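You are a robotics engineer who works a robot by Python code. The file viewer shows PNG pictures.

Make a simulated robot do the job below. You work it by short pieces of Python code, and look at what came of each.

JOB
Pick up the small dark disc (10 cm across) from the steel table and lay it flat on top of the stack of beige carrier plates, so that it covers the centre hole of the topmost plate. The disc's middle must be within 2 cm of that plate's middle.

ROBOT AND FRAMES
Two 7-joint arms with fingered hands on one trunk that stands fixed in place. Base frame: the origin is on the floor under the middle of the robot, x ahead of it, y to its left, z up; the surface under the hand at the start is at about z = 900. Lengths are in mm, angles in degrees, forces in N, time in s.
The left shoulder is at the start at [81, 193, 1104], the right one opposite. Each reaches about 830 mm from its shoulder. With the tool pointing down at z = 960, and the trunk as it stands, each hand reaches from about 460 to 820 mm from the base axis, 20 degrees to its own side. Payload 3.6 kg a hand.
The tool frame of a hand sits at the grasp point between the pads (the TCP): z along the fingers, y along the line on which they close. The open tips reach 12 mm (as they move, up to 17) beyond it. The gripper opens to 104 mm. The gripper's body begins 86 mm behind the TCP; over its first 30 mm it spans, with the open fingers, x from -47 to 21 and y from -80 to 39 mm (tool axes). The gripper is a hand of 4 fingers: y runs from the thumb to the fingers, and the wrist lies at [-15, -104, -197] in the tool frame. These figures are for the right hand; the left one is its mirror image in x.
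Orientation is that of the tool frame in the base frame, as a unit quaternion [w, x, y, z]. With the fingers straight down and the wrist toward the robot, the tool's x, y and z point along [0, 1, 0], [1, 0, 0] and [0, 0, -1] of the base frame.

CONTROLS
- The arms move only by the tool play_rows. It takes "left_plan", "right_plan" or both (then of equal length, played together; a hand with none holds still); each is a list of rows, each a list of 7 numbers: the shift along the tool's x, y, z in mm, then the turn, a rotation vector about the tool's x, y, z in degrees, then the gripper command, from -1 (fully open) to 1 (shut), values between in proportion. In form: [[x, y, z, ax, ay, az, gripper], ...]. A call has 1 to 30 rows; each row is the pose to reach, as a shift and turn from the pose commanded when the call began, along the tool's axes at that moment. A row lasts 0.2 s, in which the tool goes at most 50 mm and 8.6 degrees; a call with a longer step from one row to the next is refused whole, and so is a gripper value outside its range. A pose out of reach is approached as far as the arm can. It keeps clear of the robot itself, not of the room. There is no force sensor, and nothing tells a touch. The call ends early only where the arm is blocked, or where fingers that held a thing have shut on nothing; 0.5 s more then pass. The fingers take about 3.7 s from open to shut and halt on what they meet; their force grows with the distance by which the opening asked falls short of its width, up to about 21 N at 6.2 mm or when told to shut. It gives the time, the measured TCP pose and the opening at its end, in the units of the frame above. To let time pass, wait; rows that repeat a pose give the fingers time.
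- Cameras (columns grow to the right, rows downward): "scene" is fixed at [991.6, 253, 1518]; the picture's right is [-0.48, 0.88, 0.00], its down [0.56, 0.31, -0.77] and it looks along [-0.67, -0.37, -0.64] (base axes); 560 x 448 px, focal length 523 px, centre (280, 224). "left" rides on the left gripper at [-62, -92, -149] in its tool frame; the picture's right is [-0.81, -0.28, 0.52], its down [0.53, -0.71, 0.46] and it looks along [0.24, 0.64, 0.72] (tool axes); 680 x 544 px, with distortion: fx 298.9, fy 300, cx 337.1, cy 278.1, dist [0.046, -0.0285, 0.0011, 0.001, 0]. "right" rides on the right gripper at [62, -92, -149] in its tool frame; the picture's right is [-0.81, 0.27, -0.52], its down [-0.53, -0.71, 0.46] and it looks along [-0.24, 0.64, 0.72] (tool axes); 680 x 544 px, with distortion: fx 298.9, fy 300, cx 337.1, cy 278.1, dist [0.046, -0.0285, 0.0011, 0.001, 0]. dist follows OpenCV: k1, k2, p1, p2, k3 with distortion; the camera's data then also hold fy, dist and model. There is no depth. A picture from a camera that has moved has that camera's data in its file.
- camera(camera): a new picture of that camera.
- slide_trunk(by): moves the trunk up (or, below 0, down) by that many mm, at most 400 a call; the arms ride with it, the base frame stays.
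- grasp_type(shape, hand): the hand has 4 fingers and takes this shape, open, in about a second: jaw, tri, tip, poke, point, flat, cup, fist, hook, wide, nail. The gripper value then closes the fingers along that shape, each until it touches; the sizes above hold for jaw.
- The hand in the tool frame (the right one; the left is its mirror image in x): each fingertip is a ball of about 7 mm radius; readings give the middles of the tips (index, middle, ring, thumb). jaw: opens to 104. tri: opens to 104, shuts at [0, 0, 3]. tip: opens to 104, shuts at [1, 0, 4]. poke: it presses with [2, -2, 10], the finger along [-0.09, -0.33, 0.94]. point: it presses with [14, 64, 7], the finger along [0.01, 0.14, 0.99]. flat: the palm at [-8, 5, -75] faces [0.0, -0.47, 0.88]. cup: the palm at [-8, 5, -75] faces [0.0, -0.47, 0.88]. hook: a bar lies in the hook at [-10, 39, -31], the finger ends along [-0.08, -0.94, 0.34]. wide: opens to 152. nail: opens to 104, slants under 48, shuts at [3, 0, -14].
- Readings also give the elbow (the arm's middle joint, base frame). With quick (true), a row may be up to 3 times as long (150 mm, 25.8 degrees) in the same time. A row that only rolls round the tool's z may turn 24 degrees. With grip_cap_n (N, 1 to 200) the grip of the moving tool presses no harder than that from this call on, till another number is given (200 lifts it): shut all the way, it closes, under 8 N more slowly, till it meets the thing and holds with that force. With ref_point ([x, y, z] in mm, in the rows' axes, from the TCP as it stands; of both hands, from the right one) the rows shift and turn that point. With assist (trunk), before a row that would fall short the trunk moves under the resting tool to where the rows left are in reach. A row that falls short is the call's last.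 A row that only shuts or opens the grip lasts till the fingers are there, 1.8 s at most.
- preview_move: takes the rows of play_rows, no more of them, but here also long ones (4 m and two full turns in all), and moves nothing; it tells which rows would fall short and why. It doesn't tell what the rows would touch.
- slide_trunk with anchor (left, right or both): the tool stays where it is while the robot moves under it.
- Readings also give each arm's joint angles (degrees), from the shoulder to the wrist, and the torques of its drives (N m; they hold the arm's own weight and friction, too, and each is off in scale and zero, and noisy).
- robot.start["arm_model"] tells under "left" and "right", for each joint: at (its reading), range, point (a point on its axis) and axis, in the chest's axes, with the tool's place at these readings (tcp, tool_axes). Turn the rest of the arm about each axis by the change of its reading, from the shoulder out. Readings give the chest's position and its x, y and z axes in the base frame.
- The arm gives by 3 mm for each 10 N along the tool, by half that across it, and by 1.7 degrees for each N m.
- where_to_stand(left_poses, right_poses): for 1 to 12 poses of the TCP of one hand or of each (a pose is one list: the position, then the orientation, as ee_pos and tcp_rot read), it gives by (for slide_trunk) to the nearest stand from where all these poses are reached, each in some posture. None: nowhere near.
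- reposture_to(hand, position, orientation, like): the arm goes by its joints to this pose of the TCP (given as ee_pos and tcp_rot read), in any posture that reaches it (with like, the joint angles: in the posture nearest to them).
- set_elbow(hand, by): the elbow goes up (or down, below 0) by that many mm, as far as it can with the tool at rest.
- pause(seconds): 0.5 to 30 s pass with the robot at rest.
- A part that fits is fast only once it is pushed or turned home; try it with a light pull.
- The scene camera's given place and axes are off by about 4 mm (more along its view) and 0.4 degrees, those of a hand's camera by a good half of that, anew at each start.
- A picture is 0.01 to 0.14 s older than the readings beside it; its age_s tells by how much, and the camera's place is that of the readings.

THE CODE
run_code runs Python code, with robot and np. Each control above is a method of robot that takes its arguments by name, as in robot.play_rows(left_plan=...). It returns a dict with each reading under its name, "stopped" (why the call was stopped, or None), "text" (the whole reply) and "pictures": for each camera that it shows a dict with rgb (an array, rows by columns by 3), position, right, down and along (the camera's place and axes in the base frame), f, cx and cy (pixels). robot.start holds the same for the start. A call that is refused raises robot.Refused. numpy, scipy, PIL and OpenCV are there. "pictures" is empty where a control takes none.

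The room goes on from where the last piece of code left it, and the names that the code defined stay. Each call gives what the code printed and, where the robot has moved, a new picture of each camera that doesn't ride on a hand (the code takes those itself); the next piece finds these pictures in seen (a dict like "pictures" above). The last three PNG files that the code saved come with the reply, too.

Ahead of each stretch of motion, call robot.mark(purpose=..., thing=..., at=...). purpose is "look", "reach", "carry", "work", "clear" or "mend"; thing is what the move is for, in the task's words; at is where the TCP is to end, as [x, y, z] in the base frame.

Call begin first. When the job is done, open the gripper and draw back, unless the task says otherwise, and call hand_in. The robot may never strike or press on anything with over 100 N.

Request:
begin()

```text
The code runs in /workdir/runs/start0.
time: 0.0
left_ee_pos: [540.9, 219.7, 1179.3]
left_tcp_rot: [0.0, 0.707, 0.707, 0.0]
left_opening: 103.6
left_shape: jaw
left_fingertips: [[-6.2, 57.5, 3.4], [10.7, 58.9, 4.0], [27.6, 60.4, 0.0], [0.1, -59.1, 1.9]]
left_joint angles: [128.7, 40.9, -43.4, 94.8, 67.2, -115.2, 39.2]
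left_joint torques: [13.99, -1.13, 4.7, -0.2, -0.27, 0.67, -0.03]
left_elbow: [325.9, 380.6, 1153.5]
right_ee_pos: [483.0, -288.1, 1148.7]
right_tcp_rot: [0.0, 0.708, 0.707, 0.0]
right_opening: 103.7
right_shape: jaw
right_fingertips: [[6.5, 57.9, 2.9], [-11.1, 59.1, 3.6], [-28.2, 58.6, -0.9], [0.8, -59.0, 2.3]]
right_joint angles: [24.5, 124.1, 32.9, 108.4, 108.3, -67.3, 36.6]
right_joint torques: [7.3, 7.73, 5.56, -2.6, -0.42, 0.61, 0.07]
right_elbow: [132.8, -441.0, 1287.8]
trunk travel left (down, up): [-336.0, 200.0]
chest position: [64.3, -0.3, 1114.8]
chest axes: [[0.8442, -0.0003, -0.536], [0.0004, 1.0, 0.0], [0.536, -0.0002, 0.8442]]
at 0 s; pictures: scene
```

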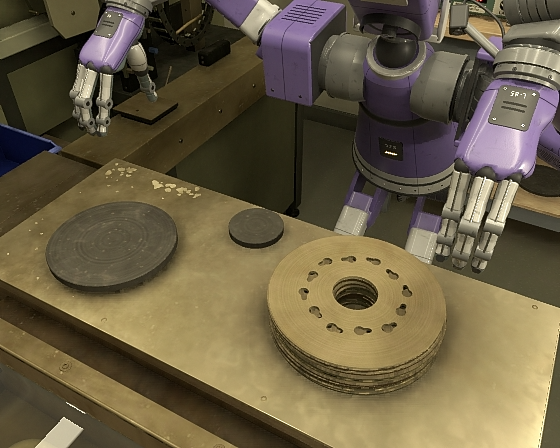

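```python
from PIL import Image
import json
print(robot.start.keys())
print(robot.start['arm_model'])
P={}
for c in ['scene','left','right']:
    r=robot.camera(camera=c)
    p=r['pictures'][c]; P[c]=p
    print(c,{k:v for k,v in p.items() if k!='rgb'})
    im=Image.fromarray(p['rgb']); im=im.resize((im.width*2,im.height*2),Image.LANCZOS); im.save(f'{c}0.png')
```

```text
dict_keys(['stopped', 'text', 'time', 'left_ee_pos', 'left_tcp_rot', 'left_opening', 'left_shape', 'left_fingertips', 'left_joint angles', 'left_joint torques', 'left_elbow', 'right_ee_pos', 'right_tcp_rot', 'right_opening', 'right_shape', 'right_fingertips', 'right_joint angles', 'right_joint torques', 'right_elbow', 'trunk travel left (down, up)', 'chest position', 'chest axes', 'pictures', 'arm_model'])
{'left': {'at': [128.74, 40.94, -43.44, 94.76, 67.18, -115.17, 39.19], 'range': [[-66.0, 170.0], [-23.0, 147.0], [-147.0, 147.0], [2.0, 144.0], [-164.0, 164.0], [-115.0, 115.0], [-172.0, 172.0]], 'point': [[20.0, 124.6, 0.0], [20.0, 192.6, 0.0], [75.1, 253.9, 44.2], [200.8, 381.9, 172.2], [203.7, 347.0, 262.3], [174.0, 234.9, 420.2], [225.5, 234.9, 400.8]], 'axis': [[0.0, -1.0, 0.0], [-0.6258, 0.0, 0.78], [-0.5892, -0.6552, -0.4728], [0.8014, -0.5485, -0.2386], [0.1516, 0.572, -0.8061], [-0.2226, -0.7748, -0.5917], [-0.9361, 0.0003, 0.3517]], 'slides': [False, False, False, False, False, False, False], 'tcp': [367.9, 219.9, 309.6], 'tool_axes': [[0.0004, 1.0, 0.0002], [0.8443, -0.0004, 0.5359], [0.5359, 0.0, -0.8443]]}, 'right': {'at': [24.51, 124.14, 32.89, 108.4, 108.35, -67.3, 36.64], 'range': [[-66.0, 170.0], [-23.0, 147.0], [-147.0, 147.0], [2.0, 144.0], [-164.0, 164.0], [-115.0, 115.0], [-172.0, 172.0]], 'point': [[20.0, -124.6, 0.0], [20.0, -192.6, 0.0], [-1.8, -270.1, 47.8], [-35.8, -442.0, 181.4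], [20.3, -411.3, 253.9], [142.1, -303.5, 363.0], [193.5, -303.5, 343.7]], 'axis': [[0.0, -1.0, 0.0], [-0.9099, 0.0, -0.4149], [-0.2329, -0.8277, 0.5106], [-0.7824, 0.4713, 0.407], [0.6215, 0.5505, 0.5574], [0.2097, -0.8024, 0.5587], [0.9362, -0.0001, -0.3515]], 'slides': [False, False, False, False, False, False, False], 'tcp': [336.0, -288.5, 252.5], 'tool_axes': [[0.0001, 1.0, 0.0001], [0.8441, -0.0001, 0.5362], [0.5362, 0.0, -0.8441]]}}
scene {'position': array([ 991.6,  253. , 1518. ]), 'right': array([-0.4823,  0.876 ,  0.    ]), 'down': array([ 0.5599,  0.3082, -0.7691]), 'along': array([-0.6738, -0.3709, -0.6391]), 'f': 522.8, 'cx': 280.0, 'cy': 224.0, 'age_s': 0.06}
left {'position': array([ 449.5,  158. , 1327.9]), 'right': array([-0.2751, -0.8107, -0.5168]), 'down': array([-0.714 ,  0.5323, -0.4549]), 'along': array([ 0.6439,  0.2438, -0.7252]), 'f': 298.9, 'cx': 337.1, 'cy': 278.1, 'fy': 300.0, 'dist': array([ 0.046 , -0.0285,  0.0011,  0.001 ,  0.    ]), 'model': 'radial', 'age_s': 0.021}
right {'position': array([ 389.8, -226.9, 1297.4]), 'right': array([ 0.275 , -0.8104,  0.5173]), 'down': array([-0.7135, -0.5326, -0.4552]), 'along': array([ 0.6445, -0.2439, -0.7247]), 'f': 298.9, 'cx': 337.1, 'cy': 278.1, 'fy': 300.0, 'dist': array([ 0.046 , -0.0285,  0.0011,  0.001 ,  0.    ]), 'model': 'radial', 'age_s': 0.042}
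at 0 s; pictures: scene0.png, left0.png, right0.png
```

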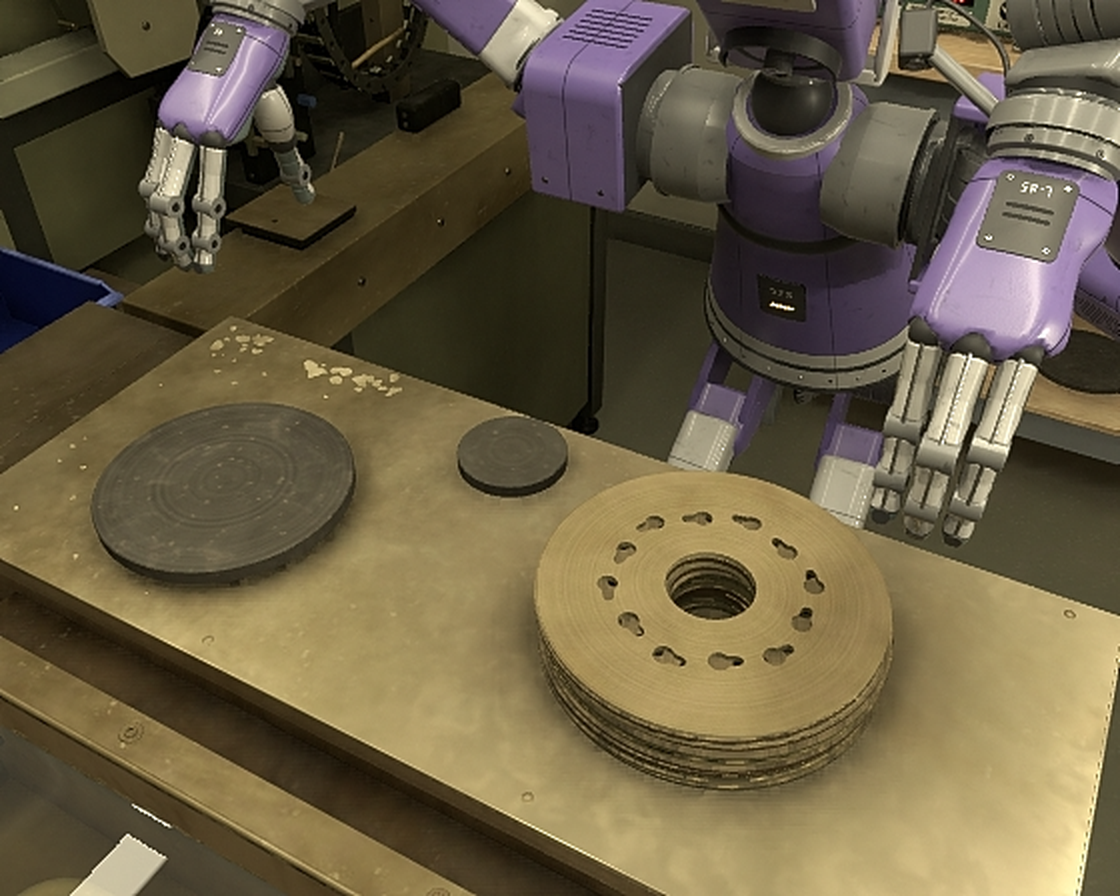

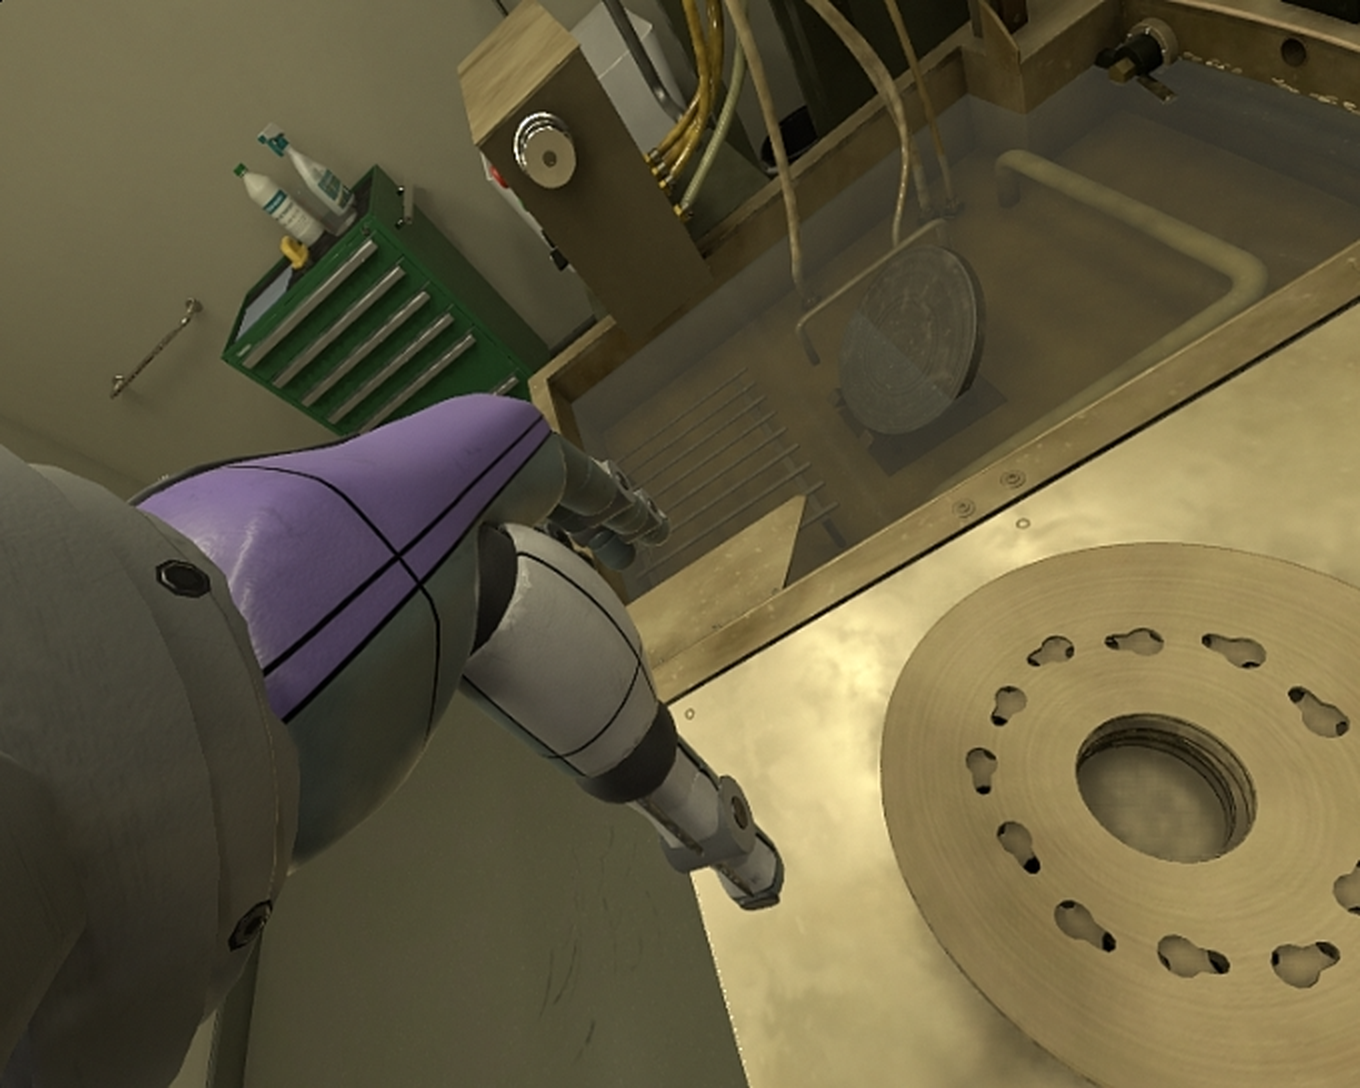

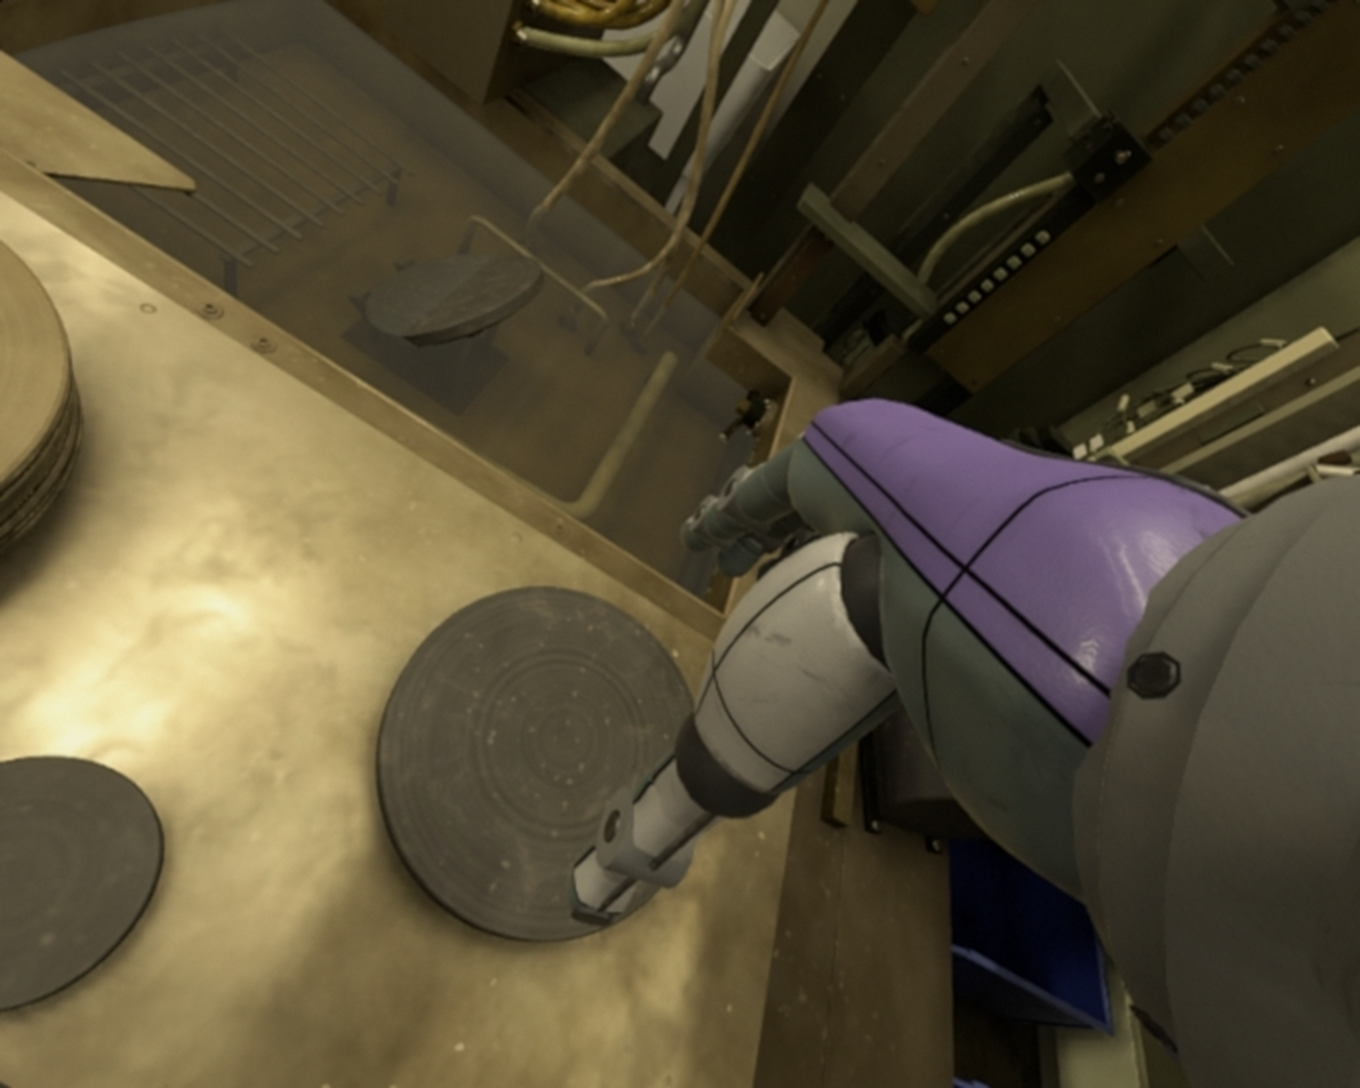

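```python
import cv2
from scipy.spatial.transform import Rotation as Rot
from scipy.optimize import least_squares
def camR(p): return np.array([p['right'],p['down'],p['along']],float)
def KD(p):
    K=np.array([[p['f'],0,p['cx']],[0,p.get('fy',p['f']),p['cy']],[0,0,1]],float)
    return K,np.array(p.get('dist',np.zeros(5)),float)
def proj(p,X):
    X=np.atleast_2d(np.array(X,float)); K,D=KD(p)
    Xc=(X-p['position'])@camR(p).T
    return cv2.projectPoints(Xc,np.zeros(3),np.zeros(3),K,D)[0].reshape(-1,2)
def ray(p,uv):
    uv=np.atleast_2d(np.array(uv,float)); K,D=KD(p)
    n=cv2.undistortPointsIter(uv.reshape(-1,1,2),K,D,None,None,(3,100,1e-9)).reshape(-1,2)
    d=np.c_[n,np.ones(len(n))]@camR(p)
    return d/np.linalg.norm(d,axis=1)[:,None]
def onz(p,uv,z):
    d=ray(p,uv); t=(z-p['position'][2])/d[:,2]
    return p['position']+d*t[:,None]
def tri(obs):
    A=np.zeros((3,3));b=np.zeros(3)
    for p,uv in obs:
        d=ray(p,uv)[0];M=np.eye(3)-np.outer(d,d);A+=M;b+=M@p['position']
    X=np.linalg.solve(A,b)
    return X,[np.round(proj(p,X)[0]-uv,1) for p,uv in obs]
def crop(p,x0,y0,x1,y1,s,name,pts=None,gain=1):
    a=np.clip(p['rgb'][y0:y1,x0:x1].astype(float)*gain,0,255).astype(np.uint8)
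    a=cv2.resize(a,None,fx=s,fy=s,interpolation=cv2.INTER_CUBIC)
    if pts is not None:
        for q,col in pts:
            for u,v in q:
                cv2.circle(a,(int(round((u-x0+.5)*s-.5)),int(round((v-y0+.5)*s-.5))),1,col,-1)
    Image.fromarray(a).save(name)
crop(P['scene'],215,195,300,260,12,'a.png')
crop(P['scene'],255,225,460,405,6,'b.png')
crop(P['right'],0,360,120,520,7,'c.png')
print(tri([(P['scene'],(355.2,292.7)),(P['left'],(583,393.5))]))
print(tri([(P['scene'],(263.7,398.2)),(P['left'],(511.2,261.5)),(P['right'],(74,154))]))
print(tri([(P['scene'],(103.7,319.7)),(P['right'],(258.2,268.5))]))
print(onz(P['scene'],[(256,226),(229,228),(283.5,225)],910))
```

```text
(array([492.00662638, 100.44908325, 965.75857751]), [array([-0., -0.]), array([-0.,  0.])])
(array([670.36749147,  48.84188548, 901.97955616]), [array([-1.9,  1.9]), array([2.9, 0.9]), array([-2.7, -2.8])])
(array([ 668.12979943, -232.01671201,  899.83275165]), [array([-1. , -0.2]), array([-1. ,  0.1])])
[[ 376.5212836  -135.19969369  910.        ]
 [ 404.82629336 -174.96422611  910.        ]
 [ 350.01252889  -92.91492708  910.        ]]
at 0 s; pictures: a.png, b.png, c.png
```

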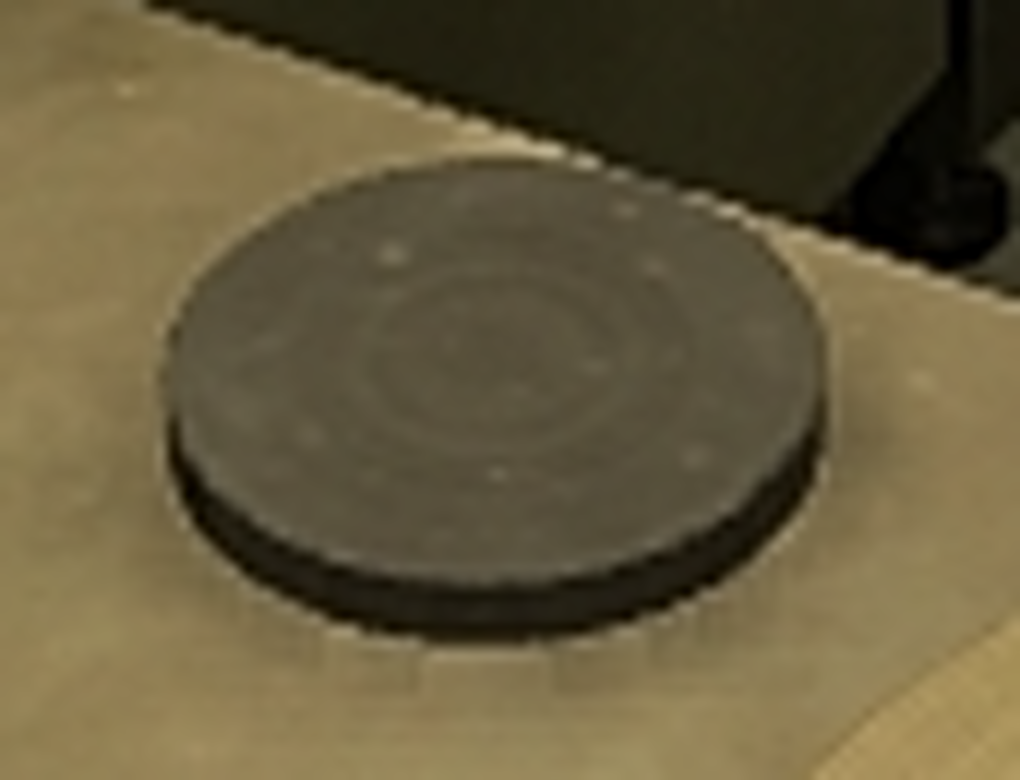

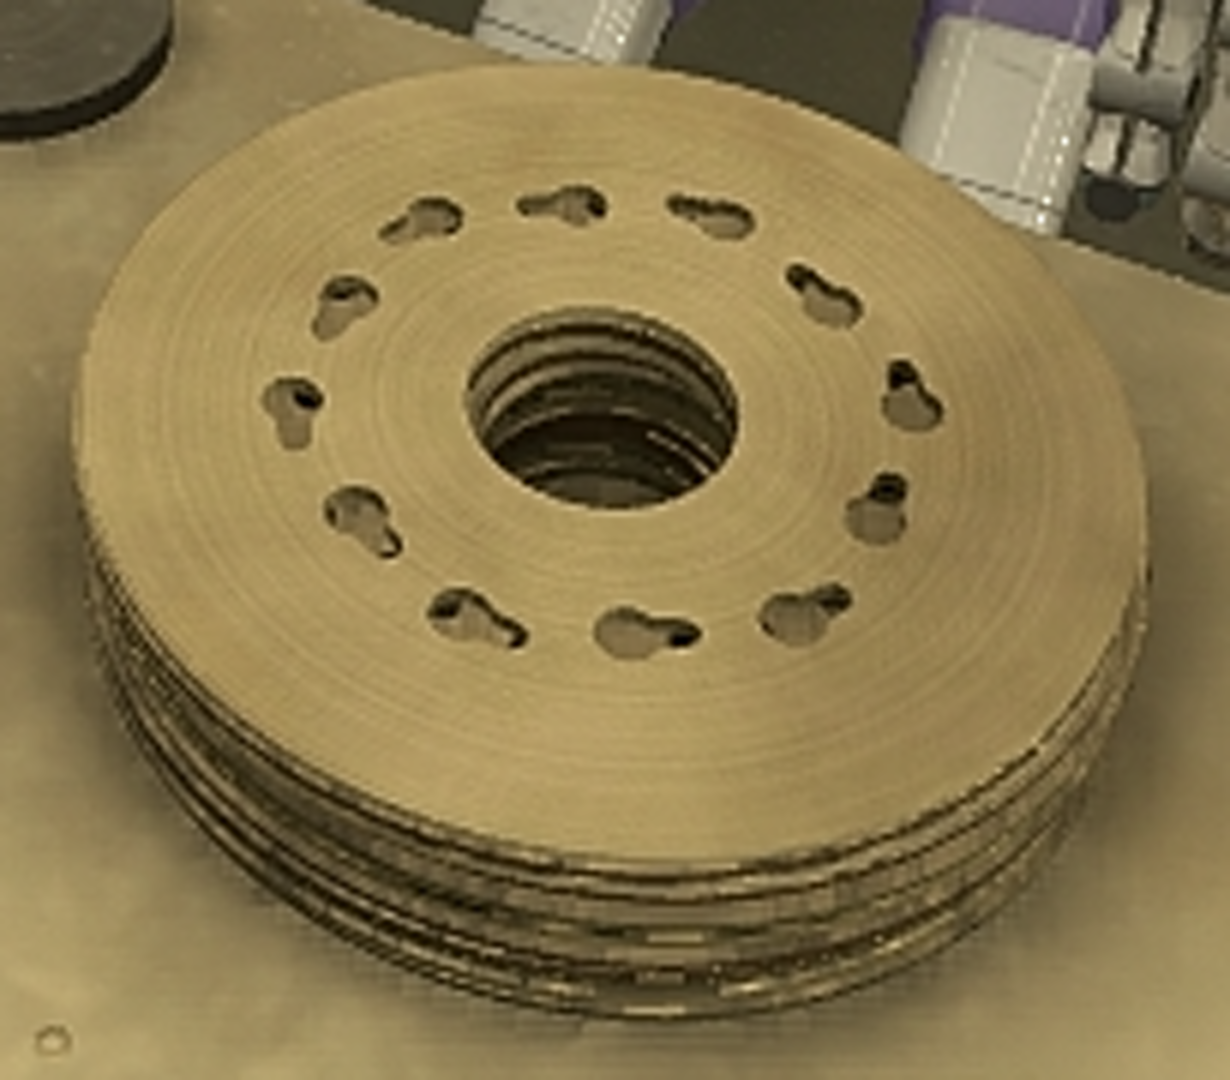

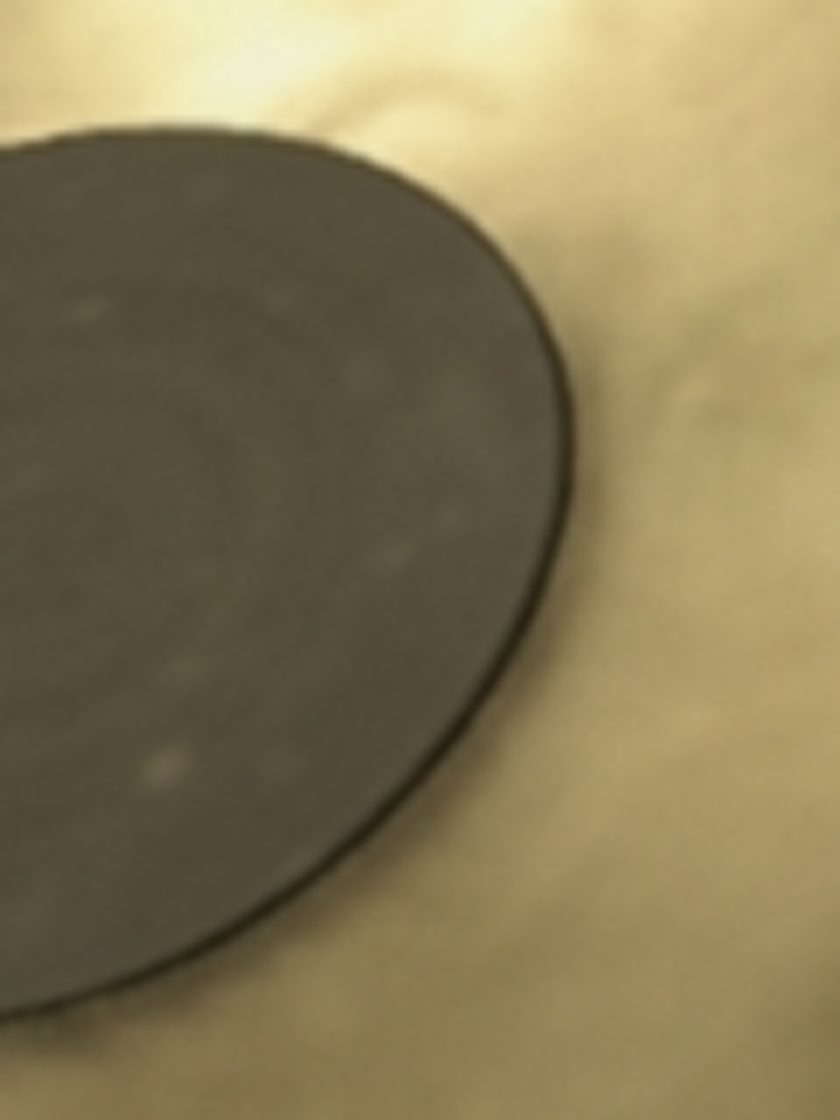

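```python
def uncrop(pts,x0,y0,s): return (np.array(pts,float)+.5)/s-.5+[x0,y0]
def circfit(X):
    A=np.c_[2*X[:,0],2*X[:,1],np.ones(len(X))]; s=np.linalg.lstsq(A,(X[:,:2]**2).sum(1),rcond=None)[0]
    r=np.sqrt(s[2]+s[0]**2+s[1]**2); return np.round([s[0],s[1],r,np.std(np.linalg.norm(X[:,:2]-s[:2],axis=1))],2)
S,L,Rr=P['scene'],P['left'],P['right']
dtop=uncrop([(163,380),(200,285),(300,203),(400,168),(500,157),(600,170),(700,208),(790,278),(827,360),(790,462),(700,537),(600,573),(490,586),(400,577),(300,545),(210,475)],215,195,12)
dbot=uncrop([(190,510),(300,600),(400,634),(490,644),(600,630),(700,592),(790,520)],215,195,12)
dr=uncrop([(0,148),(170,126),(300,140),(420,185),(510,265),(562,400),(553,520),(512,630),(430,757),(300,880),(150,970),(0,1015)],0,360,7)
for z in [905,910,912,915,920]:
    print(z,circfit(onz(S,dtop,z)),circfit(onz(Rr,dr,z)))
for z in [895,898,900,902]: print('bot',z,circfit(onz(S,dbot,z)), onz(S,dbot[3],z))
print(onz(S,dtop[12],912))
hole=uncrop([(466,400),(500,335),(595,305),(690,335),(740,415),(700,482),(610,510),(510,475)],255,225,6)
outer=uncrop([(78,420),(130,255),(300,117),(560,63),(800,107),(1050,260),(1146,500),(1040,740),(860,835),(660,860),(400,805),(200,675)],255,225,6)
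holeL=uncrop([(1076,770),(1097,728),(1147,712),(1220,738),(1256,805),(1240,845),(1190,862),(1110,832)],0,0,2)
outL=uncrop([(881,760),(915,650),(1030,563),(1160,542),(1300,562),(905,880),(975,985),(1080,1080)],0,0,2)
for z in [955,960,965,970]:
    print(z,circfit(onz(S,hole,z)),circfit(onz(L,holeL,z)),circfit(onz(S,outer,z)),circfit(onz(L,outL,z)))
# table edge
print(onz(S,uncrop([(150,5),(1015,305)],215,195,12),900), onz(S,[(115,158),(559,302)],900))
print(onz(L,uncrop([(700,900),(748,1080)],0,0,2),900))
print('big',circfit(onz(S,uncrop([(92,500),(150,425),(250,402),(354,465),(300,540),(190,571)],0,0,2),918)))
```

```text
905 [ 368.78 -140.39   50.4     0.66] [ 3.8030e+02 -1.3276e+02  5.0540e+01  9.0000e-02]
910 [ 373.86 -137.18   49.99    0.66] [ 3.8043e+02 -1.3396e+02  4.9900e+01  9.0000e-02]
912 [ 375.89 -135.9    49.82    0.66] [ 3.8047e+02 -1.3444e+02  4.9640e+01  9.0000e-02]
915 [ 378.94 -133.97   49.58    0.65] [ 3.8055e+02 -1.3516e+02  4.9250e+01  9.0000e-02]
920 [ 384.02 -130.76   49.17    0.65] [ 3.8067e+02 -1.3636e+02  4.8610e+01  9.0000e-02]
bot 895 [ 3.7032e+02 -1.3907e+02  5.0090e+01  2.7000e-01] [[ 414.35862849 -114.39399603  895.        ]]
bot 898 [ 3.7331e+02 -1.3719e+02  4.9850e+01  2.7000e-01] [[ 417.13828196 -112.62484357  898.        ]]
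bot 900 [ 3.7530e+02 -1.3593e+02  4.9690e+01  2.7000e-01] [[ 418.99138428 -111.44540859  900.        ]]
bot 902 [ 3.7730e+02 -1.3467e+02  4.9530e+01  2.7000e-01] [[ 420.84448659 -110.26597361  902.        ]]
[[ 419.43108745 -110.76142074  912.        ]]
955 [480.9   96.61  33.18   0.5 ] [4.9562e+02 9.9170e+01 3.2990e+01 2.4000e-01] [482.19  98.63 128.03   0.6 ] [4.9339e+02 9.8640e+01 1.2929e+02 4.2000e-01]
960 [485.43  98.    32.89   0.5 ] [4.950e+02 9.996e+01 3.255e+01 2.300e-01] [486.71 100.   126.89   0.59] [4.9281e+02 9.9440e+01 1.2755e+02 4.1000e-01]
965 [489.97  99.39  32.59   0.49] [4.9438e+02 1.0075e+02 3.2100e+01 2.3000e-01] [491.23 101.37 125.75   0.59] [4.9222e+02 1.0023e+02 1.2582e+02 4.1000e-01]
970 [4.9451e+02 1.0077e+02 3.2300e+01 4.9000e-01] [4.9376e+02 1.0154e+02 3.1660e+01 2.3000e-01] [495.76 102.74 124.62   0.58] [4.9163e+02 1.0103e+02 1.2409e+02 4.0000e-01]
[[ 311.7659521  -241.04368077  900.        ]
 [ 312.4810445   -80.06958195  900.        ]] [[ 316.29372018 -529.50325507  900.        ]
 [ 296.69976137  369.88047965  900.        ]]
[[547.37833781 375.76090247 900.        ]
 [450.02430437 376.97770931 900.        ]]
big [ 534.57 -331.84  110.86    1.7 ]
at 0 s; pictures: none, as the robot has not moved
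```

```python
np.set_printoptions(suppress=True,precision=2)
R0=np.array([[0,1,0],[1,0,0],[0,0,-1]],float).T
def Ryaw(a): return Rot.from_euler('z',a,degrees=True).as_matrix()@R0
def q2R(q): return Rot.from_quat([q[1],q[2],q[3],q[0]]).as_matrix()
def R2q(R):
    q=Rot.from_matrix(R).as_quat(); return [float(q[3]),float(q[0]),float(q[1]),float(q[2])]
def row(p0,Ra,p,R,g):
    return [float(v) for v in list(Ra.T@(np.array(p)-p0))+list(Rot.from_matrix(Ra.T@R).as_rotvec(degrees=True))+[g]]
p0=np.array(robot.start['right_ee_pos']);Ra=q2R(robot.start['right_tcp_rot'])
for yaw in [0,20,35,50,65,80]:
    R=Ryaw(yaw)
    pts=[(379,-134,980),(379,-134,911),(379,-134,1000),(493,100,1005),(493,100,977),(480,60,1060)]
    r=robot.preview_move(right_plan=[row(p0,Ra,p,R,-1) for p in pts])
    print(yaw,r['text'])
    r=robot.where_to_stand(right_poses=[list(p)+R2q(R) for p in pts])
    print('   ',r['text'])
```

```text
0 right hand would fall short: row 1, 2, 3, 4, 5, 6 (row 1: joint 4 at its end (1 is at the shoulder); short by 51.0 mm and 0.0 degrees; another posture of the arm reaches the last pose; with assist the robot looks for a place from which the rows are in reach)
right fingertips at the last pose, as now bent (base frame): [[538.0, 66.0, 1056.0], [539.0, 49.0, 1055.0], [539.0, 32.0, 1059.0], [421.0, 60.0, 1057.0]]
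    by: 200.0
20 right hand would fall short: row 1, 2, 3, 4, 5, 6 (row 1: joint 4 at its end (1 is at the shoulder); short by 38.0 mm and 3.0 degrees; another posture of the arm reaches the last pose; with assist the robot looks for a place from which the rows are in reach)
right fingertips at the last pose, as now bent (base frame): [[532.0, 85.0, 1056.0], [539.0, 69.0, 1055.0], [545.0, 54.0, 1059.0], [424.0, 39.0, 1057.0]]
    by: 200.0
35 right hand would fall short: row 1, 2, 3, 4, 5, 6 (row 1: joint 4 at its end (1 is at the shoulder); short by 12.0 mm and 1.0 degrees; another posture of the arm reaches the last pose; with assist the robot looks for a place from which the rows are in reach)
right fingertips at the last pose, as now bent (base frame): [[524.0, 98.0, 1056.0], [534.0, 84.0, 1055.0], [544.0, 71.0, 1059.0], [432.0, 26.0, 1057.0]]
    by: 200.0
50 right hand would fall short: row 4, 5, 6 (row 4: joint 2 at its end (1 is at the shoulder); short by 74.0 mm and 0.0 degrees; another posture of the arm reaches the last pose; with assist the robot looks for a place from which the rows are in reach)
right fingertips at the last pose, as now bent (base frame): [[512.0, 108.0, 1056.0], [526.0, 98.0, 1055.0], [539.0, 87.0, 1059.0], [442.0, 14.0, 1057.0]]
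    by: 0.0
65 right hand would fall short: row 4, 5, 6 (row 4: joint 2 at its end (1 is at the shoulder); short by 66.0 mm and 0.0 degrees; another posture of the arm reaches the last pose; with assist the robot looks for a place from which the rows are in reach)
right fingertips at the last pose, as now bent (base frame): [[499.0, 115.0, 1056.0], [515.0, 108.0, 1055.0], [530.0, 101.0, 1059.0], [455.0, 6.0, 1057.0]]
    by: 0.0
80 right hand would fall short: row 4, 5, 6 (row 4: joint 2 at its end (1 is at the shoulder); short by 73.0 mm and 0.0 degrees; another posture of the arm reaches the last pose; with assist the robot looks for a place from which the rows are in reach)
right fingertips at the last pose, as now bent (base frame): [[484.0, 118.0, 1056.0], [501.0, 116.0, 1055.0], [518.0, 113.0, 1059.0], [470.0, 1.0, 1057.0]]
    by: 0.0
at 0 s; pictures: scene
```

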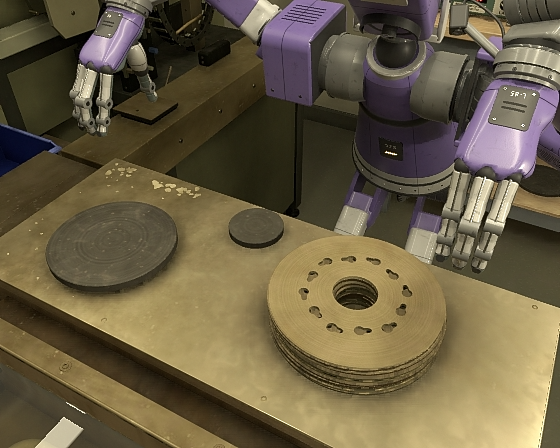

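```python
AM=robot.start['arm_model']
CP=np.array(robot.start['chest position']);CA=np.array(robot.start['chest axes']).T
def fk(q,hand='right',CP=CP,CA=CA,full=False):
    m=AM[hand];R=np.eye(3);t=np.zeros(3);pts=[]
    for i in range(7):
        a=np.array(m['axis'][i]);a=a/np.linalg.norm(a);p=np.array(m['point'][i])
        pts.append(CP+CA@(R@p+t))
        Ri=Rot.from_rotvec(a*np.radians(q[i]-m['at'][i])).as_matrix()
        t=t+R@(p-Ri@p);R=R@Ri
    pos=CP+CA@(R@np.array(m['tcp'])+t);Rt=CA@R@np.array(m['tool_axes']).T
    return (pos,Rt,np.array(pts)) if full else (pos,Rt)
q0=np.array(robot.start['right_joint angles'])
print(fk(q0,full=True))
def ik(p,R,qi,hand='right',CP=CP,CA=CA,w=0.003):
    rg=np.array(AM[hand]['range'])
    def f(q):
        a,b=fk(q,hand,CP,CA)
        return np.r_[a-p,3*Rot.from_matrix(b@R.T).as_rotvec(degrees=True),w*(q-qi)]
    s=least_squares(f,np.clip(qi,rg[:,0]+.01,rg[:,1]-.01),bounds=(rg[:,0],rg[:,1]),max_nfev=60)
    return s.x,np.linalg.norm(s.fun[:6])
rng=np.random.default_rng(0);rg=np.array(AM['right']['range'])
for yaw in [55,75,90]:
  for p in [(379,-134,911),(493,100,977)]:
    sols=[]
    for k in range(14):
        q,e=ik(np.array(p,float),Ryaw(yaw),q0+rng.normal(0,45,7))
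        if e<1: sols.append(np.r_[q,fk(q,full=True)[2][3]])
    print(yaw,p)
    for s in sorted(sols,key=lambda s:s[-1]): print('  ',np.round(s))
```

```text
(array([ 483.27, -289.16, 1147.82]), array([[ 0.,  1.,  0.],
       [ 1., -0., -0.],
       [-0.,  0., -1.]]), array([[  81.13, -124.91, 1104.08],
       [  81.11, -192.91, 1104.08],
       [  88.29, -270.45, 1156.06],
       [ 131.14, -442.45, 1286.95],
       [ 217.37, -411.81, 1318.1 ],
       [ 378.71, -304.08, 1344.99],
       [ 411.78, -304.1 , 1301.16]]))
55 (379, -134, 911)
   [  63.   51.  -18.  142.   75.  -90.    8.  207. -430.  942.]
   [  65.   55.  -22.  142.   76.  -85.    9.  205. -442.  959.]
   [  78.   66.  -39.  142.   78.  -72.   12.  200. -470. 1018.]
   [  79.   67.  -41.  142.   79.  -71.   13.  200. -472. 1024.]
   [ -25.  109.   55.  142.   83.  -44.   18.  196. -479. 1158.]
   [  -7.  117.   34.  142.   84.  -33.   20.  198. -465. 1208.]
   [  -6.  118.   32.  142.   84.  -32.   20.  198. -462. 1214.]
   [  -5.  118.   32.  142.   84.  -32.   20.  198. -462. 1214.]
   [  -1.  122.   26.  142.   84.  -27.   21.  199. -451. 1237.]
   [   0.  123.   25.  142.   84.  -26.   22.  199. -448. 1242.]
   [   2.  125.   22.  142.   84.  -23.   22.  200. -441. 1253.]
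   [   4.  128.   19.  142.   84.  -20.   23.  201. -433. 1266.]
   [   9.  142.    9.  142.   75.   -4.   37.  208. -380. 1321.]
55 (493, 100, 977)
   [  92.    1.  -40.  103.   47. -103.   12.  362. -178.  966.]
   [ 103.   11.  -54.  103.   60.  -91.   21.  380. -228. 1016.]
   [ 103.   11.  -54.  103.   60.  -90.   21.  380. -229. 1018.]
75 (379, -134, 911)
   [  67.   53.  -23.  134.   88.  -87.  -13.  216. -434.  957.]
   [  80.   64.  -40.  134.   93.  -73.  -13.  210. -464. 1016.]
   [ -66.  109.  100.  134.   99.  -58.  -15.  207. -480. 1091.]
   [ -38.  109.   69.  134.  103.  -48.  -17.  206. -478. 1138.]
   [ -31.  111.   61.  134.  105.  -45.  -18.  207. -476. 1151.]
   [ -25.  112.   55.  134.  107.  -43.  -19.  207. -474. 1163.]
   [ -14.  116.   41.  134.  112.  -37.  -23.  208. -465. 1195.]
   [ -13.  117.   39.  134.  112.  -36.  -24.  208. -463. 1199.]
   [ -12.  117.   38.  134.  113.  -35.  -24.  208. -462. 1201.]
   [ -11.  118.   37.  134.  113.  -34.  -24.  208. -461. 1205.]
   [  -2.  125.   25.  134.  124.  -26.  -33.  211. -441. 1245.]
   [   1.  129.   21.  134.  132.  -23.  -40.  213. -428. 1264.]
75 (493, 100, 977)
   [ 107.   13.  -57.   95.   77.  -83.   -1.  384. -241. 1038.]
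   [ 116.   18.  -69.   95.   85.  -73.    1.  386. -261. 1079.]
   [ 126.   20.  -81.   95.   93.  -62.    1.  383. -273. 1125.]
90 (379, -134, 911)
   [  80.   58.  -38.  128.  100.  -81.  -30.  228. -449. 1000.]
   [ -51.  112.   83.  128.  113.  -57.  -37.  223. -472. 1117.]
   [ -47.  112.   79.  128.  114.  -55.  -38.  223. -471. 1125.]
   [ -42.  112.   73.  128.  115.  -54.  -39.  223. -471. 1135.]
   [ -37.  113.   67.  128.  117.  -51.  -40.  223. -469. 1146.]
   [ -28.  115.   57.  128.  121.  -48.  -43.  223. -465. 1165.]
   [ -15.  120.   41.  128.  129.  -41.  -50.  225. -453. 1205.]
   [ -14.  121.   39.  128.  130.  -40.  -51.  225. -450. 1210.]
   [ -12.  122.   37.  128.  133.  -39.  -53.  225. -447. 1217.]
   [ -12.  123.   36.  128.  133.  -39.  -53.  225. -447. 1218.]
   [  -8.  126.   31.  128.  138.  -36.  -58.  227. -438. 1235.]
   [   3.  147.   10.  128.    7.   28.   78.  237. -359. 1320.]
90 (493, 100, 977)
   [  98.    3.  -41.   88.   73.  -97.  -22.  376. -192.  997.]
at 0 s; pictures: none, as the robot has not moved
```

```python
pL=np.array(robot.start['left_ee_pos']);RL=q2R(robot.start['left_tcp_rot']);qL=np.array(robot.start['left_joint angles'])
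for yaw in [-20,-35,-50,-65,-80,-90]:
    R=Ryaw(yaw)
    pts=[(400,-100,1030),(379,-134,970),(379,-134,911),(379,-134,1000),(493,100,1005),(493,100,977),(500,130,1100)]
    r=robot.preview_move(left_plan=[row(pL,RL,p,R,-1) for p in pts])
    print(yaw,r['text'])
    q=qL
    for p in pts:
        q,e=ik(np.array(p,float),R,q,'left'); print('     ',p,np.round(q),round(e,1),np.round(fk(q,'left',full=True)[2][3]))
```

```text
-20 every row is in reach
left fingertips at the last pose, as now bent (base frame): [[552.0, 105.0, 1097.0], [559.0, 120.0, 1096.0], [566.0, 136.0, 1100.0], [444.0, 150.0, 1098.0]]
      (400, -100, 1030) [ 127.    9.  -69.  119.   67. -105.   83.] 0.0 [ 392.  212. 1140.]
      (379, -134, 970) [ 122.    3.  -78.  120.   59. -104.   90.] 0.0 [ 394.  178. 1111.]
      (379, -134, 911) [ 117.    4.  -85.  122.   50. -100.   92.] 0.0 [ 393.  183. 1078.]
      (379, -134, 1000) [ 125.    2.  -74.  119.   62. -105.   89.] 0.0 [ 393.  176. 1128.]
      (493, 100, 1005) [114.  46. -60. 123.  68. -91.  51.] 0.0 [ 315.  400. 1084.]
      (493, 100, 977) [110.  47. -61. 125.  65. -89.  51.] 0.0 [ 310.  404. 1070.]
      (500, 130, 1100) [ 122.   44.  -50.  113.   78. -101.   43.] 0.0 [ 321.  393. 1121.]
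-35 every row is in reach
left fingertips at the last pose, as now bent (base frame): [[544.0, 92.0, 1097.0], [554.0, 105.0, 1096.0], [565.0, 119.0, 1100.0], [452.0, 164.0, 1098.0]]
      (400, -100, 1030) [ 118.   10.  -61.  120.   64. -104.   64.] 0.0 [ 393.  220. 1094.]
      (379, -134, 970) [ 113.    5.  -70.  122.   55. -101.   70.] 0.0 [ 392.  193. 1063.]
      (379, -134, 911) [107.   7. -78. 123.  46. -97.  71.] 0.0 [ 385.  204. 1029.]
      (379, -134, 1000) [ 116.    4.  -66.  120.   59. -103.   69.] 0.0 [ 394.  187. 1082.]
      (493, 100, 1005) [101.  42. -43. 120.  70. -94.  30.] 0.0 [ 317.  386. 1034.]
      (493, 100, 977) [ 97.  43. -44. 122.  67. -91.  29.] 0.0 [ 308.  392. 1020.]
      (500, 130, 1100) [ 111.   38.  -35.  110.   78. -106.   24.] 0.0 [ 337.  372. 1079.]
-50 every row is in reach
left fingertips at the last pose, as now bent (base frame): [[533.0, 82.0, 1097.0], [546.0, 92.0, 1096.0], [560.0, 102.0, 1100.0], [462.0, 175.0, 1098.0]]
      (400, -100, 1030) [116.  13. -59. 119.  69. -95.  48.] 0.0 [ 391.  238. 1087.]
      (379, -134, 970) [111.   9. -68. 122.  59. -93.  53.] 0.0 [ 390.  213. 1054.]
      (379, -134, 911) [105.  11. -74. 123.  51. -88.  53.] 0.0 [ 381.  225. 1018.]
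      (379, -134, 1000) [114.   8. -65. 120.  63. -95.  53.] 0.0 [ 393.  208. 1073.]
      (493, 100, 1005) [101.  43. -42. 116.  79. -90.  13.] 0.0 [ 313.  391. 1035.]
      (493, 100, 977) [ 97.  44. -43. 117.  77. -87.  12.] 0.0 [ 304.  396. 1021.]
      (500, 130, 1100) [ 112.   39.  -35.  105.   86. -102.    9.] 0.0 [ 334.  377. 1081.]
-65 every row is in reach
left fingertips at the last pose, as now bent (base frame): [[519.0, 75.0, 1097.0], [535.0, 81.0, 1096.0], [551.0, 88.0, 1100.0], [475.0, 184.0, 1098.0]]
      (400, -100, 1030) [113.  14. -56. 116.  75. -91.  30.] 0.0 [ 389.  243. 1070.]
      (379, -134, 970) [107.  10. -64. 119.  65. -88.  35.] 0.0 [ 386.  222. 1036.]
      (379, -134, 911) [101.  13. -70. 120.  57. -83.  33.] 0.0 [ 374.  234. 1000.]
      (379, -134, 1000) [111.   9. -61. 117.  69. -90.  35.] 0.0 [ 390.  216. 1056.]
      (493, 100, 1005) [101.  42. -41. 110.  88. -90.  -5.] 0.0 [ 317.  386. 1033.]
      (493, 100, 977) [ 97.  43. -42. 111.  86. -87.  -6.] 0.0 [ 308.  391. 1019.]
      (500, 130, 1100) [ 112.   38.  -35.   99.   93. -102.   -6.] 0.0 [ 338.  371. 1080.]
-80 every row is in reach
left fingertips at the last pose, as now bent (base frame): [[504.0, 72.0, 1097.0], [521.0, 74.0, 1096.0], [538.0, 76.0, 1100.0], [490.0, 188.0, 1098.0]]
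      (400, -100, 1030) [112.  14. -55. 111.  83. -88.  12.] 0.0 [ 388.  245. 1065.]
      (379, -134, 970) [106.  11. -62. 115.  74. -84.  16.] 0.0 [ 384.  226. 1030.]
      (379, -134, 911) [100.  13. -67. 116.  67. -79.  14.] 0.0 [371. 238. 995.]
      (379, -134, 1000) [110.  10. -59. 113.  77. -86.  17.] 0.0 [ 389.  220. 1050.]
      (493, 100, 1005) [102.  39. -41. 103.  95. -93. -21.] 0.0 [ 326.  375. 1034.]
      (493, 100, 977) [ 98.  40. -42. 104.  93. -90. -23.] 0.0 [ 318.  380. 1020.]
      (500, 130, 1100) [ 113.   36.  -36.   92.  100. -105.  -21.] 0.0 [ 344.  362. 1086.]
-90 every row is in reach
left fingertips at the last pose, as now bent (base frame): [[494.0, 72.0, 1097.0], [511.0, 71.0, 1096.0], [528.0, 70.0, 1100.0], [500.0, 189.0, 1098.0]]
      (400, -100, 1030) [109.  11. -51. 107.  87. -91.   0.] 0.0 [ 387.  231. 1050.]
      (379, -134, 970) [103.   9. -58. 111.  78. -86.   3.] 0.0 [ 380.  216. 1014.]
      (379, -134, 911) [ 96.  11. -62. 112.  72. -81.  -0.] 0.0 [366. 228. 979.]
      (379, -134, 1000) [106.   8. -56. 109.  81. -88.   4.] 0.0 [ 386.  210. 1034.]
      (493, 100, 1005) [100.  35. -38.  98.  97. -99. -31.] 0.0 [ 336.  357. 1026.]
      (493, 100, 977) [ 97.  36. -39.  99.  96. -97. -33.] 0.0 [ 328.  361. 1011.]
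      (500, 130, 1100) [ 114.   33.  -35.   87.  103. -109.  -31.] 0.0 [ 353.  348. 1086.]
at 0 s; pictures: scene
```

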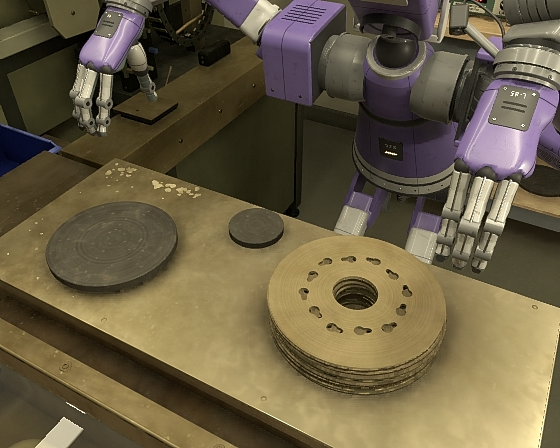

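```python
from scipy.spatial.transform import Slerp
from scipy.interpolate import CubicSpline, PchipInterpolator
cmd={'p':pL.copy(),'R':RL.copy(),'g':-1.0}
def show(r):
    print({k:r[k] for k in r if k.startswith('left') or k in('time','stopped','chest position')})
def tips(r):
    return np.array(r['left_ee_pos'])+np.array(r['left_fingertips'])@q2R(r['left_tcp_rot']).T
def bez(C,t):
    C=[np.array(c,float) for c in C]
    while len(C)>1: C=[a*(1-t)+b*t for a,b in zip(C[:-1],C[1:])]
    return C[0]
def plan(ctrl,R,g,n):
    C=[cmd['p']]+list(ctrl); ts=np.linspace(0,1,400); X=np.array([bez(C,t) for t in ts])
    s=np.r_[0,np.cumsum(np.linalg.norm(np.diff(X,axis=0),axis=1))]; s=s/s[-1] if s[-1]>1e-6 else ts
    sl=Slerp([0,1],Rot.from_matrix([cmd['R'],R])); out=[]
    for i in range(1,n+1):
        u=(1-np.cos(np.pi*i/n))/2
        out.append((bez(C,np.interp(u,s,ts)),sl(min(u,1)).as_matrix(),float(cmd['g']+(g-cmd['g'])*u)))
    return out
def rows(pl): return [row(cmd['p'],cmd['R'],p,R,g) for p,R,g in pl]
def play(pl,**kw):
    r=robot.play_rows(left_plan=rows(pl),**kw)
    cmd['p'],cmd['R'],cmd['g']=np.array(pl[-1][0],float),pl[-1][1],pl[-1][2]
    show(r); print('tips',tips(r)); return r
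def snap(c,name,s=2):
    r=robot.camera(camera=c);p=r['pictures'][c]
    im=Image.fromarray(p['rgb']); im.resize((im.width*s,im.height*s),Image.LANCZOS).save(name); return p
Rg=Ryaw(-35)
disc=np.array([379,-134.5,912.])
pre=disc-Rg[:,0]*5+[0,0,68]
pl=plan([(430,-50,1130),pre+[0,0,70],pre],Rg,-0.68,16)
pv=robot.preview_move(left_plan=rows(pl));print(pv['text'])
print(max(np.linalg.norm(a[0]-b[0]) for a,b in zip(pl[:-1],pl[1:])))
if 'every row' in pv['text']:
    robot.mark(purpose='reach',thing='small dark disc',at=[float(v) for v in disc-Rg[:,0]*5])
    r=robot.grasp_type(shape='wide',hand='left');show(r)
    r=play(pl)
    L1=snap('left','l1.png');S1=snap('scene','s1.png');R1=snap('right','r1.png')
```

```text
left hand would fall short: row 9, 10, 11, 12, 13, 14, 15, 16 (row 9: the arm would meet the robot's body; short by 34.0 mm and 3.0 degrees; another posture of the arm reaches the last pose; with assist the robot looks for a place from which the rows are in reach)
left fingertips at the last pose, as now bent (base frame): [[420.0, -177.0, 977.0], [430.0, -163.0, 976.0], [441.0, -150.0, 980.0], [328.0, -104.0, 978.0]]
45.52472875570282
at 0 s; pictures: scene
```

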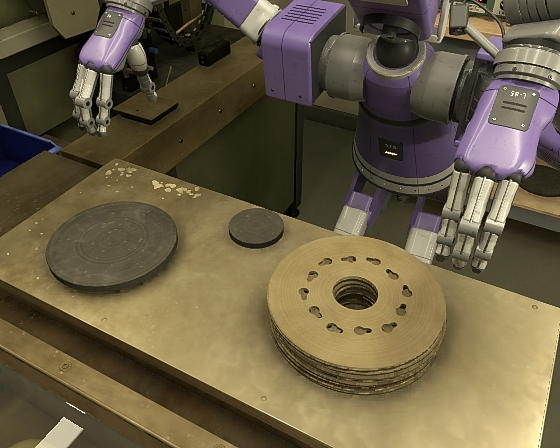

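```python
print(pl[8][0])
for yaw in [-35,-45,-55]:
    Rg=Ryaw(yaw); pre=disc-Rg[:,0]*5+[0,0,58]
    for c1,c2 in [((480,30,1070),pre+[10,10,60]),((500,50,1050),pre+[15,15,50])]:
        pl=plan([c1,c2,pre],Rg,-0.68,16)
        ext=[(pre-[0,0,59],Rg,0),(pre+[0,0,25],Rg,0),(np.array([430,-30,1010]),Rg,0),(np.array([490,96,1005]),Rg,0),(np.array([490,96,977]),Rg,0)]
        pv=robot.preview_move(left_plan=rows(pl+ext));print(yaw,c1,pv['text'].split('\n')[0], [k for k in pv])
```

```text
[ 433.4   -26.31 1106.36]
-35 (480, 30, 1070) every row is in reach ['stopped', 'text', 'every row is in reach', 'left fingertips at the last pose, as now bent (base frame)', 'pictures']
-35 (500, 50, 1050) every row is in reach ['stopped', 'text', 'every row is in reach', 'left fingertips at the last pose, as now bent (base frame)', 'pictures']
-45 (480, 30, 1070) every row is in reach ['stopped', 'text', 'every row is in reach', 'left fingertips at the last pose, as now bent (base frame)', 'pictures']
-45 (500, 50, 1050) every row is in reach ['stopped', 'text', 'every row is in reach', 'left fingertips at the last pose, as now bent (base frame)', 'pictures']
-55 (480, 30, 1070) every row is in reach ['stopped', 'text', 'every row is in reach', 'left fingertips at the last pose, as now bent (base frame)', 'pictures']
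-55 (500, 50, 1050) every row is in reach ['stopped', 'text', 'every row is in reach', 'left fingertips at the last pose, as now bent (base frame)', 'pictures']
at 0 s; pictures: scene
```

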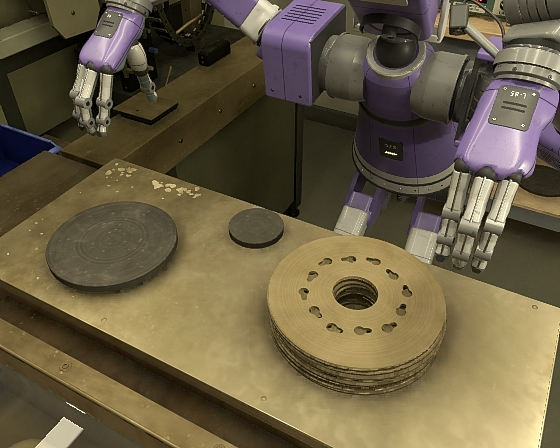

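```python
Rg=Ryaw(-35); pre=disc-Rg[:,0]*5+[0,0,58]
pl=plan([(490,40,1060),pre+[12,12,55],pre],Rg,-0.68,16)
pv=robot.preview_move(left_plan=rows(pl));print(pv['text'])
print(max(np.linalg.norm(a[0]-b[0]) for a,b in zip(pl[:-1],pl[1:])))
if 'every row' in pv['text']:
    robot.mark(purpose='reach',thing='small dark disc',at=[float(v) for v in disc-Rg[:,0]*5])
    r=robot.grasp_type(shape='wide',hand='left');show(r)
    r=play(pl)
    L1=snap('left','l1.png');S1=snap('scene','s1.png');R1=snap('right','r1.png')
```

```text
every row is in reach
left fingertips at the last pose, as now bent (base frame): [[420.0, -177.0, 967.0], [430.0, -163.0, 966.0], [441.0, -150.0, 970.0], [328.0, -104.0, 968.0]]
44.06122379376989
{'stopped': None, 'time': 0.9, 'left_ee_pos': [540.8, 219.9, 1179.4], 'left_tcp_rot': [0.0, 0.707, 0.707, 0.0], 'left_opening': 150.3, 'left_shape': 'wide', 'left_fingertips': [[-6.2, 81.2, -14.3], [11.1, 79.8, -11.2], [28.2, 78.9, -12.3], [0.4, -83.7, -14.9]], 'left_joint angles': [128.7, 40.9, -43.4, 94.8, 67.2, -115.2, 39.2], 'left_joint torques': [14.03, -1.24, 4.69, -0.31, -0.33, 0.71, -0.08], 'left_elbow': [325.9, 380.6, 1153.5], 'chest position': [64.3, -0.3, 1114.8]}
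{'stopped': None, 'time': 4.6, 'left_ee_pos': [374.5, -139.0, 970.5], 'left_tcp_rot': [0.0, 0.887, 0.462, 0.0], 'left_opening': 127.5, 'left_shape': 'wide', 'left_fingertips': [[-6.5, 70.7, -4.5], [10.9, 70.9, -3.0], [27.0, 71.9, -6.6], [0.5, -70.4, -4.5]], 'left_joint angles': [125.0, 7.2, -79.2, 121.7, 61.8, -90.6, 77.2], 'left_joint torques': [12.44, -0.2, 6.49, -1.22, -0.64, 0.37, -0.08], 'left_elbow': [391.7, 204.2, 1125.0], "left joints allow a turn about the tool's z of": [180.0, -110.0], 'chest position': [64.4, -0.3, 1114.5]}
tips [[ 428.71 -184.85  975.  ]
 [ 438.84 -170.71  973.5 ]
 [ 448.89 -158.09  977.1 ]
 [ 317.1   -98.24  975.  ]]
at 5 s; pictures: scene, l1.png, s1.png, r1.png
```

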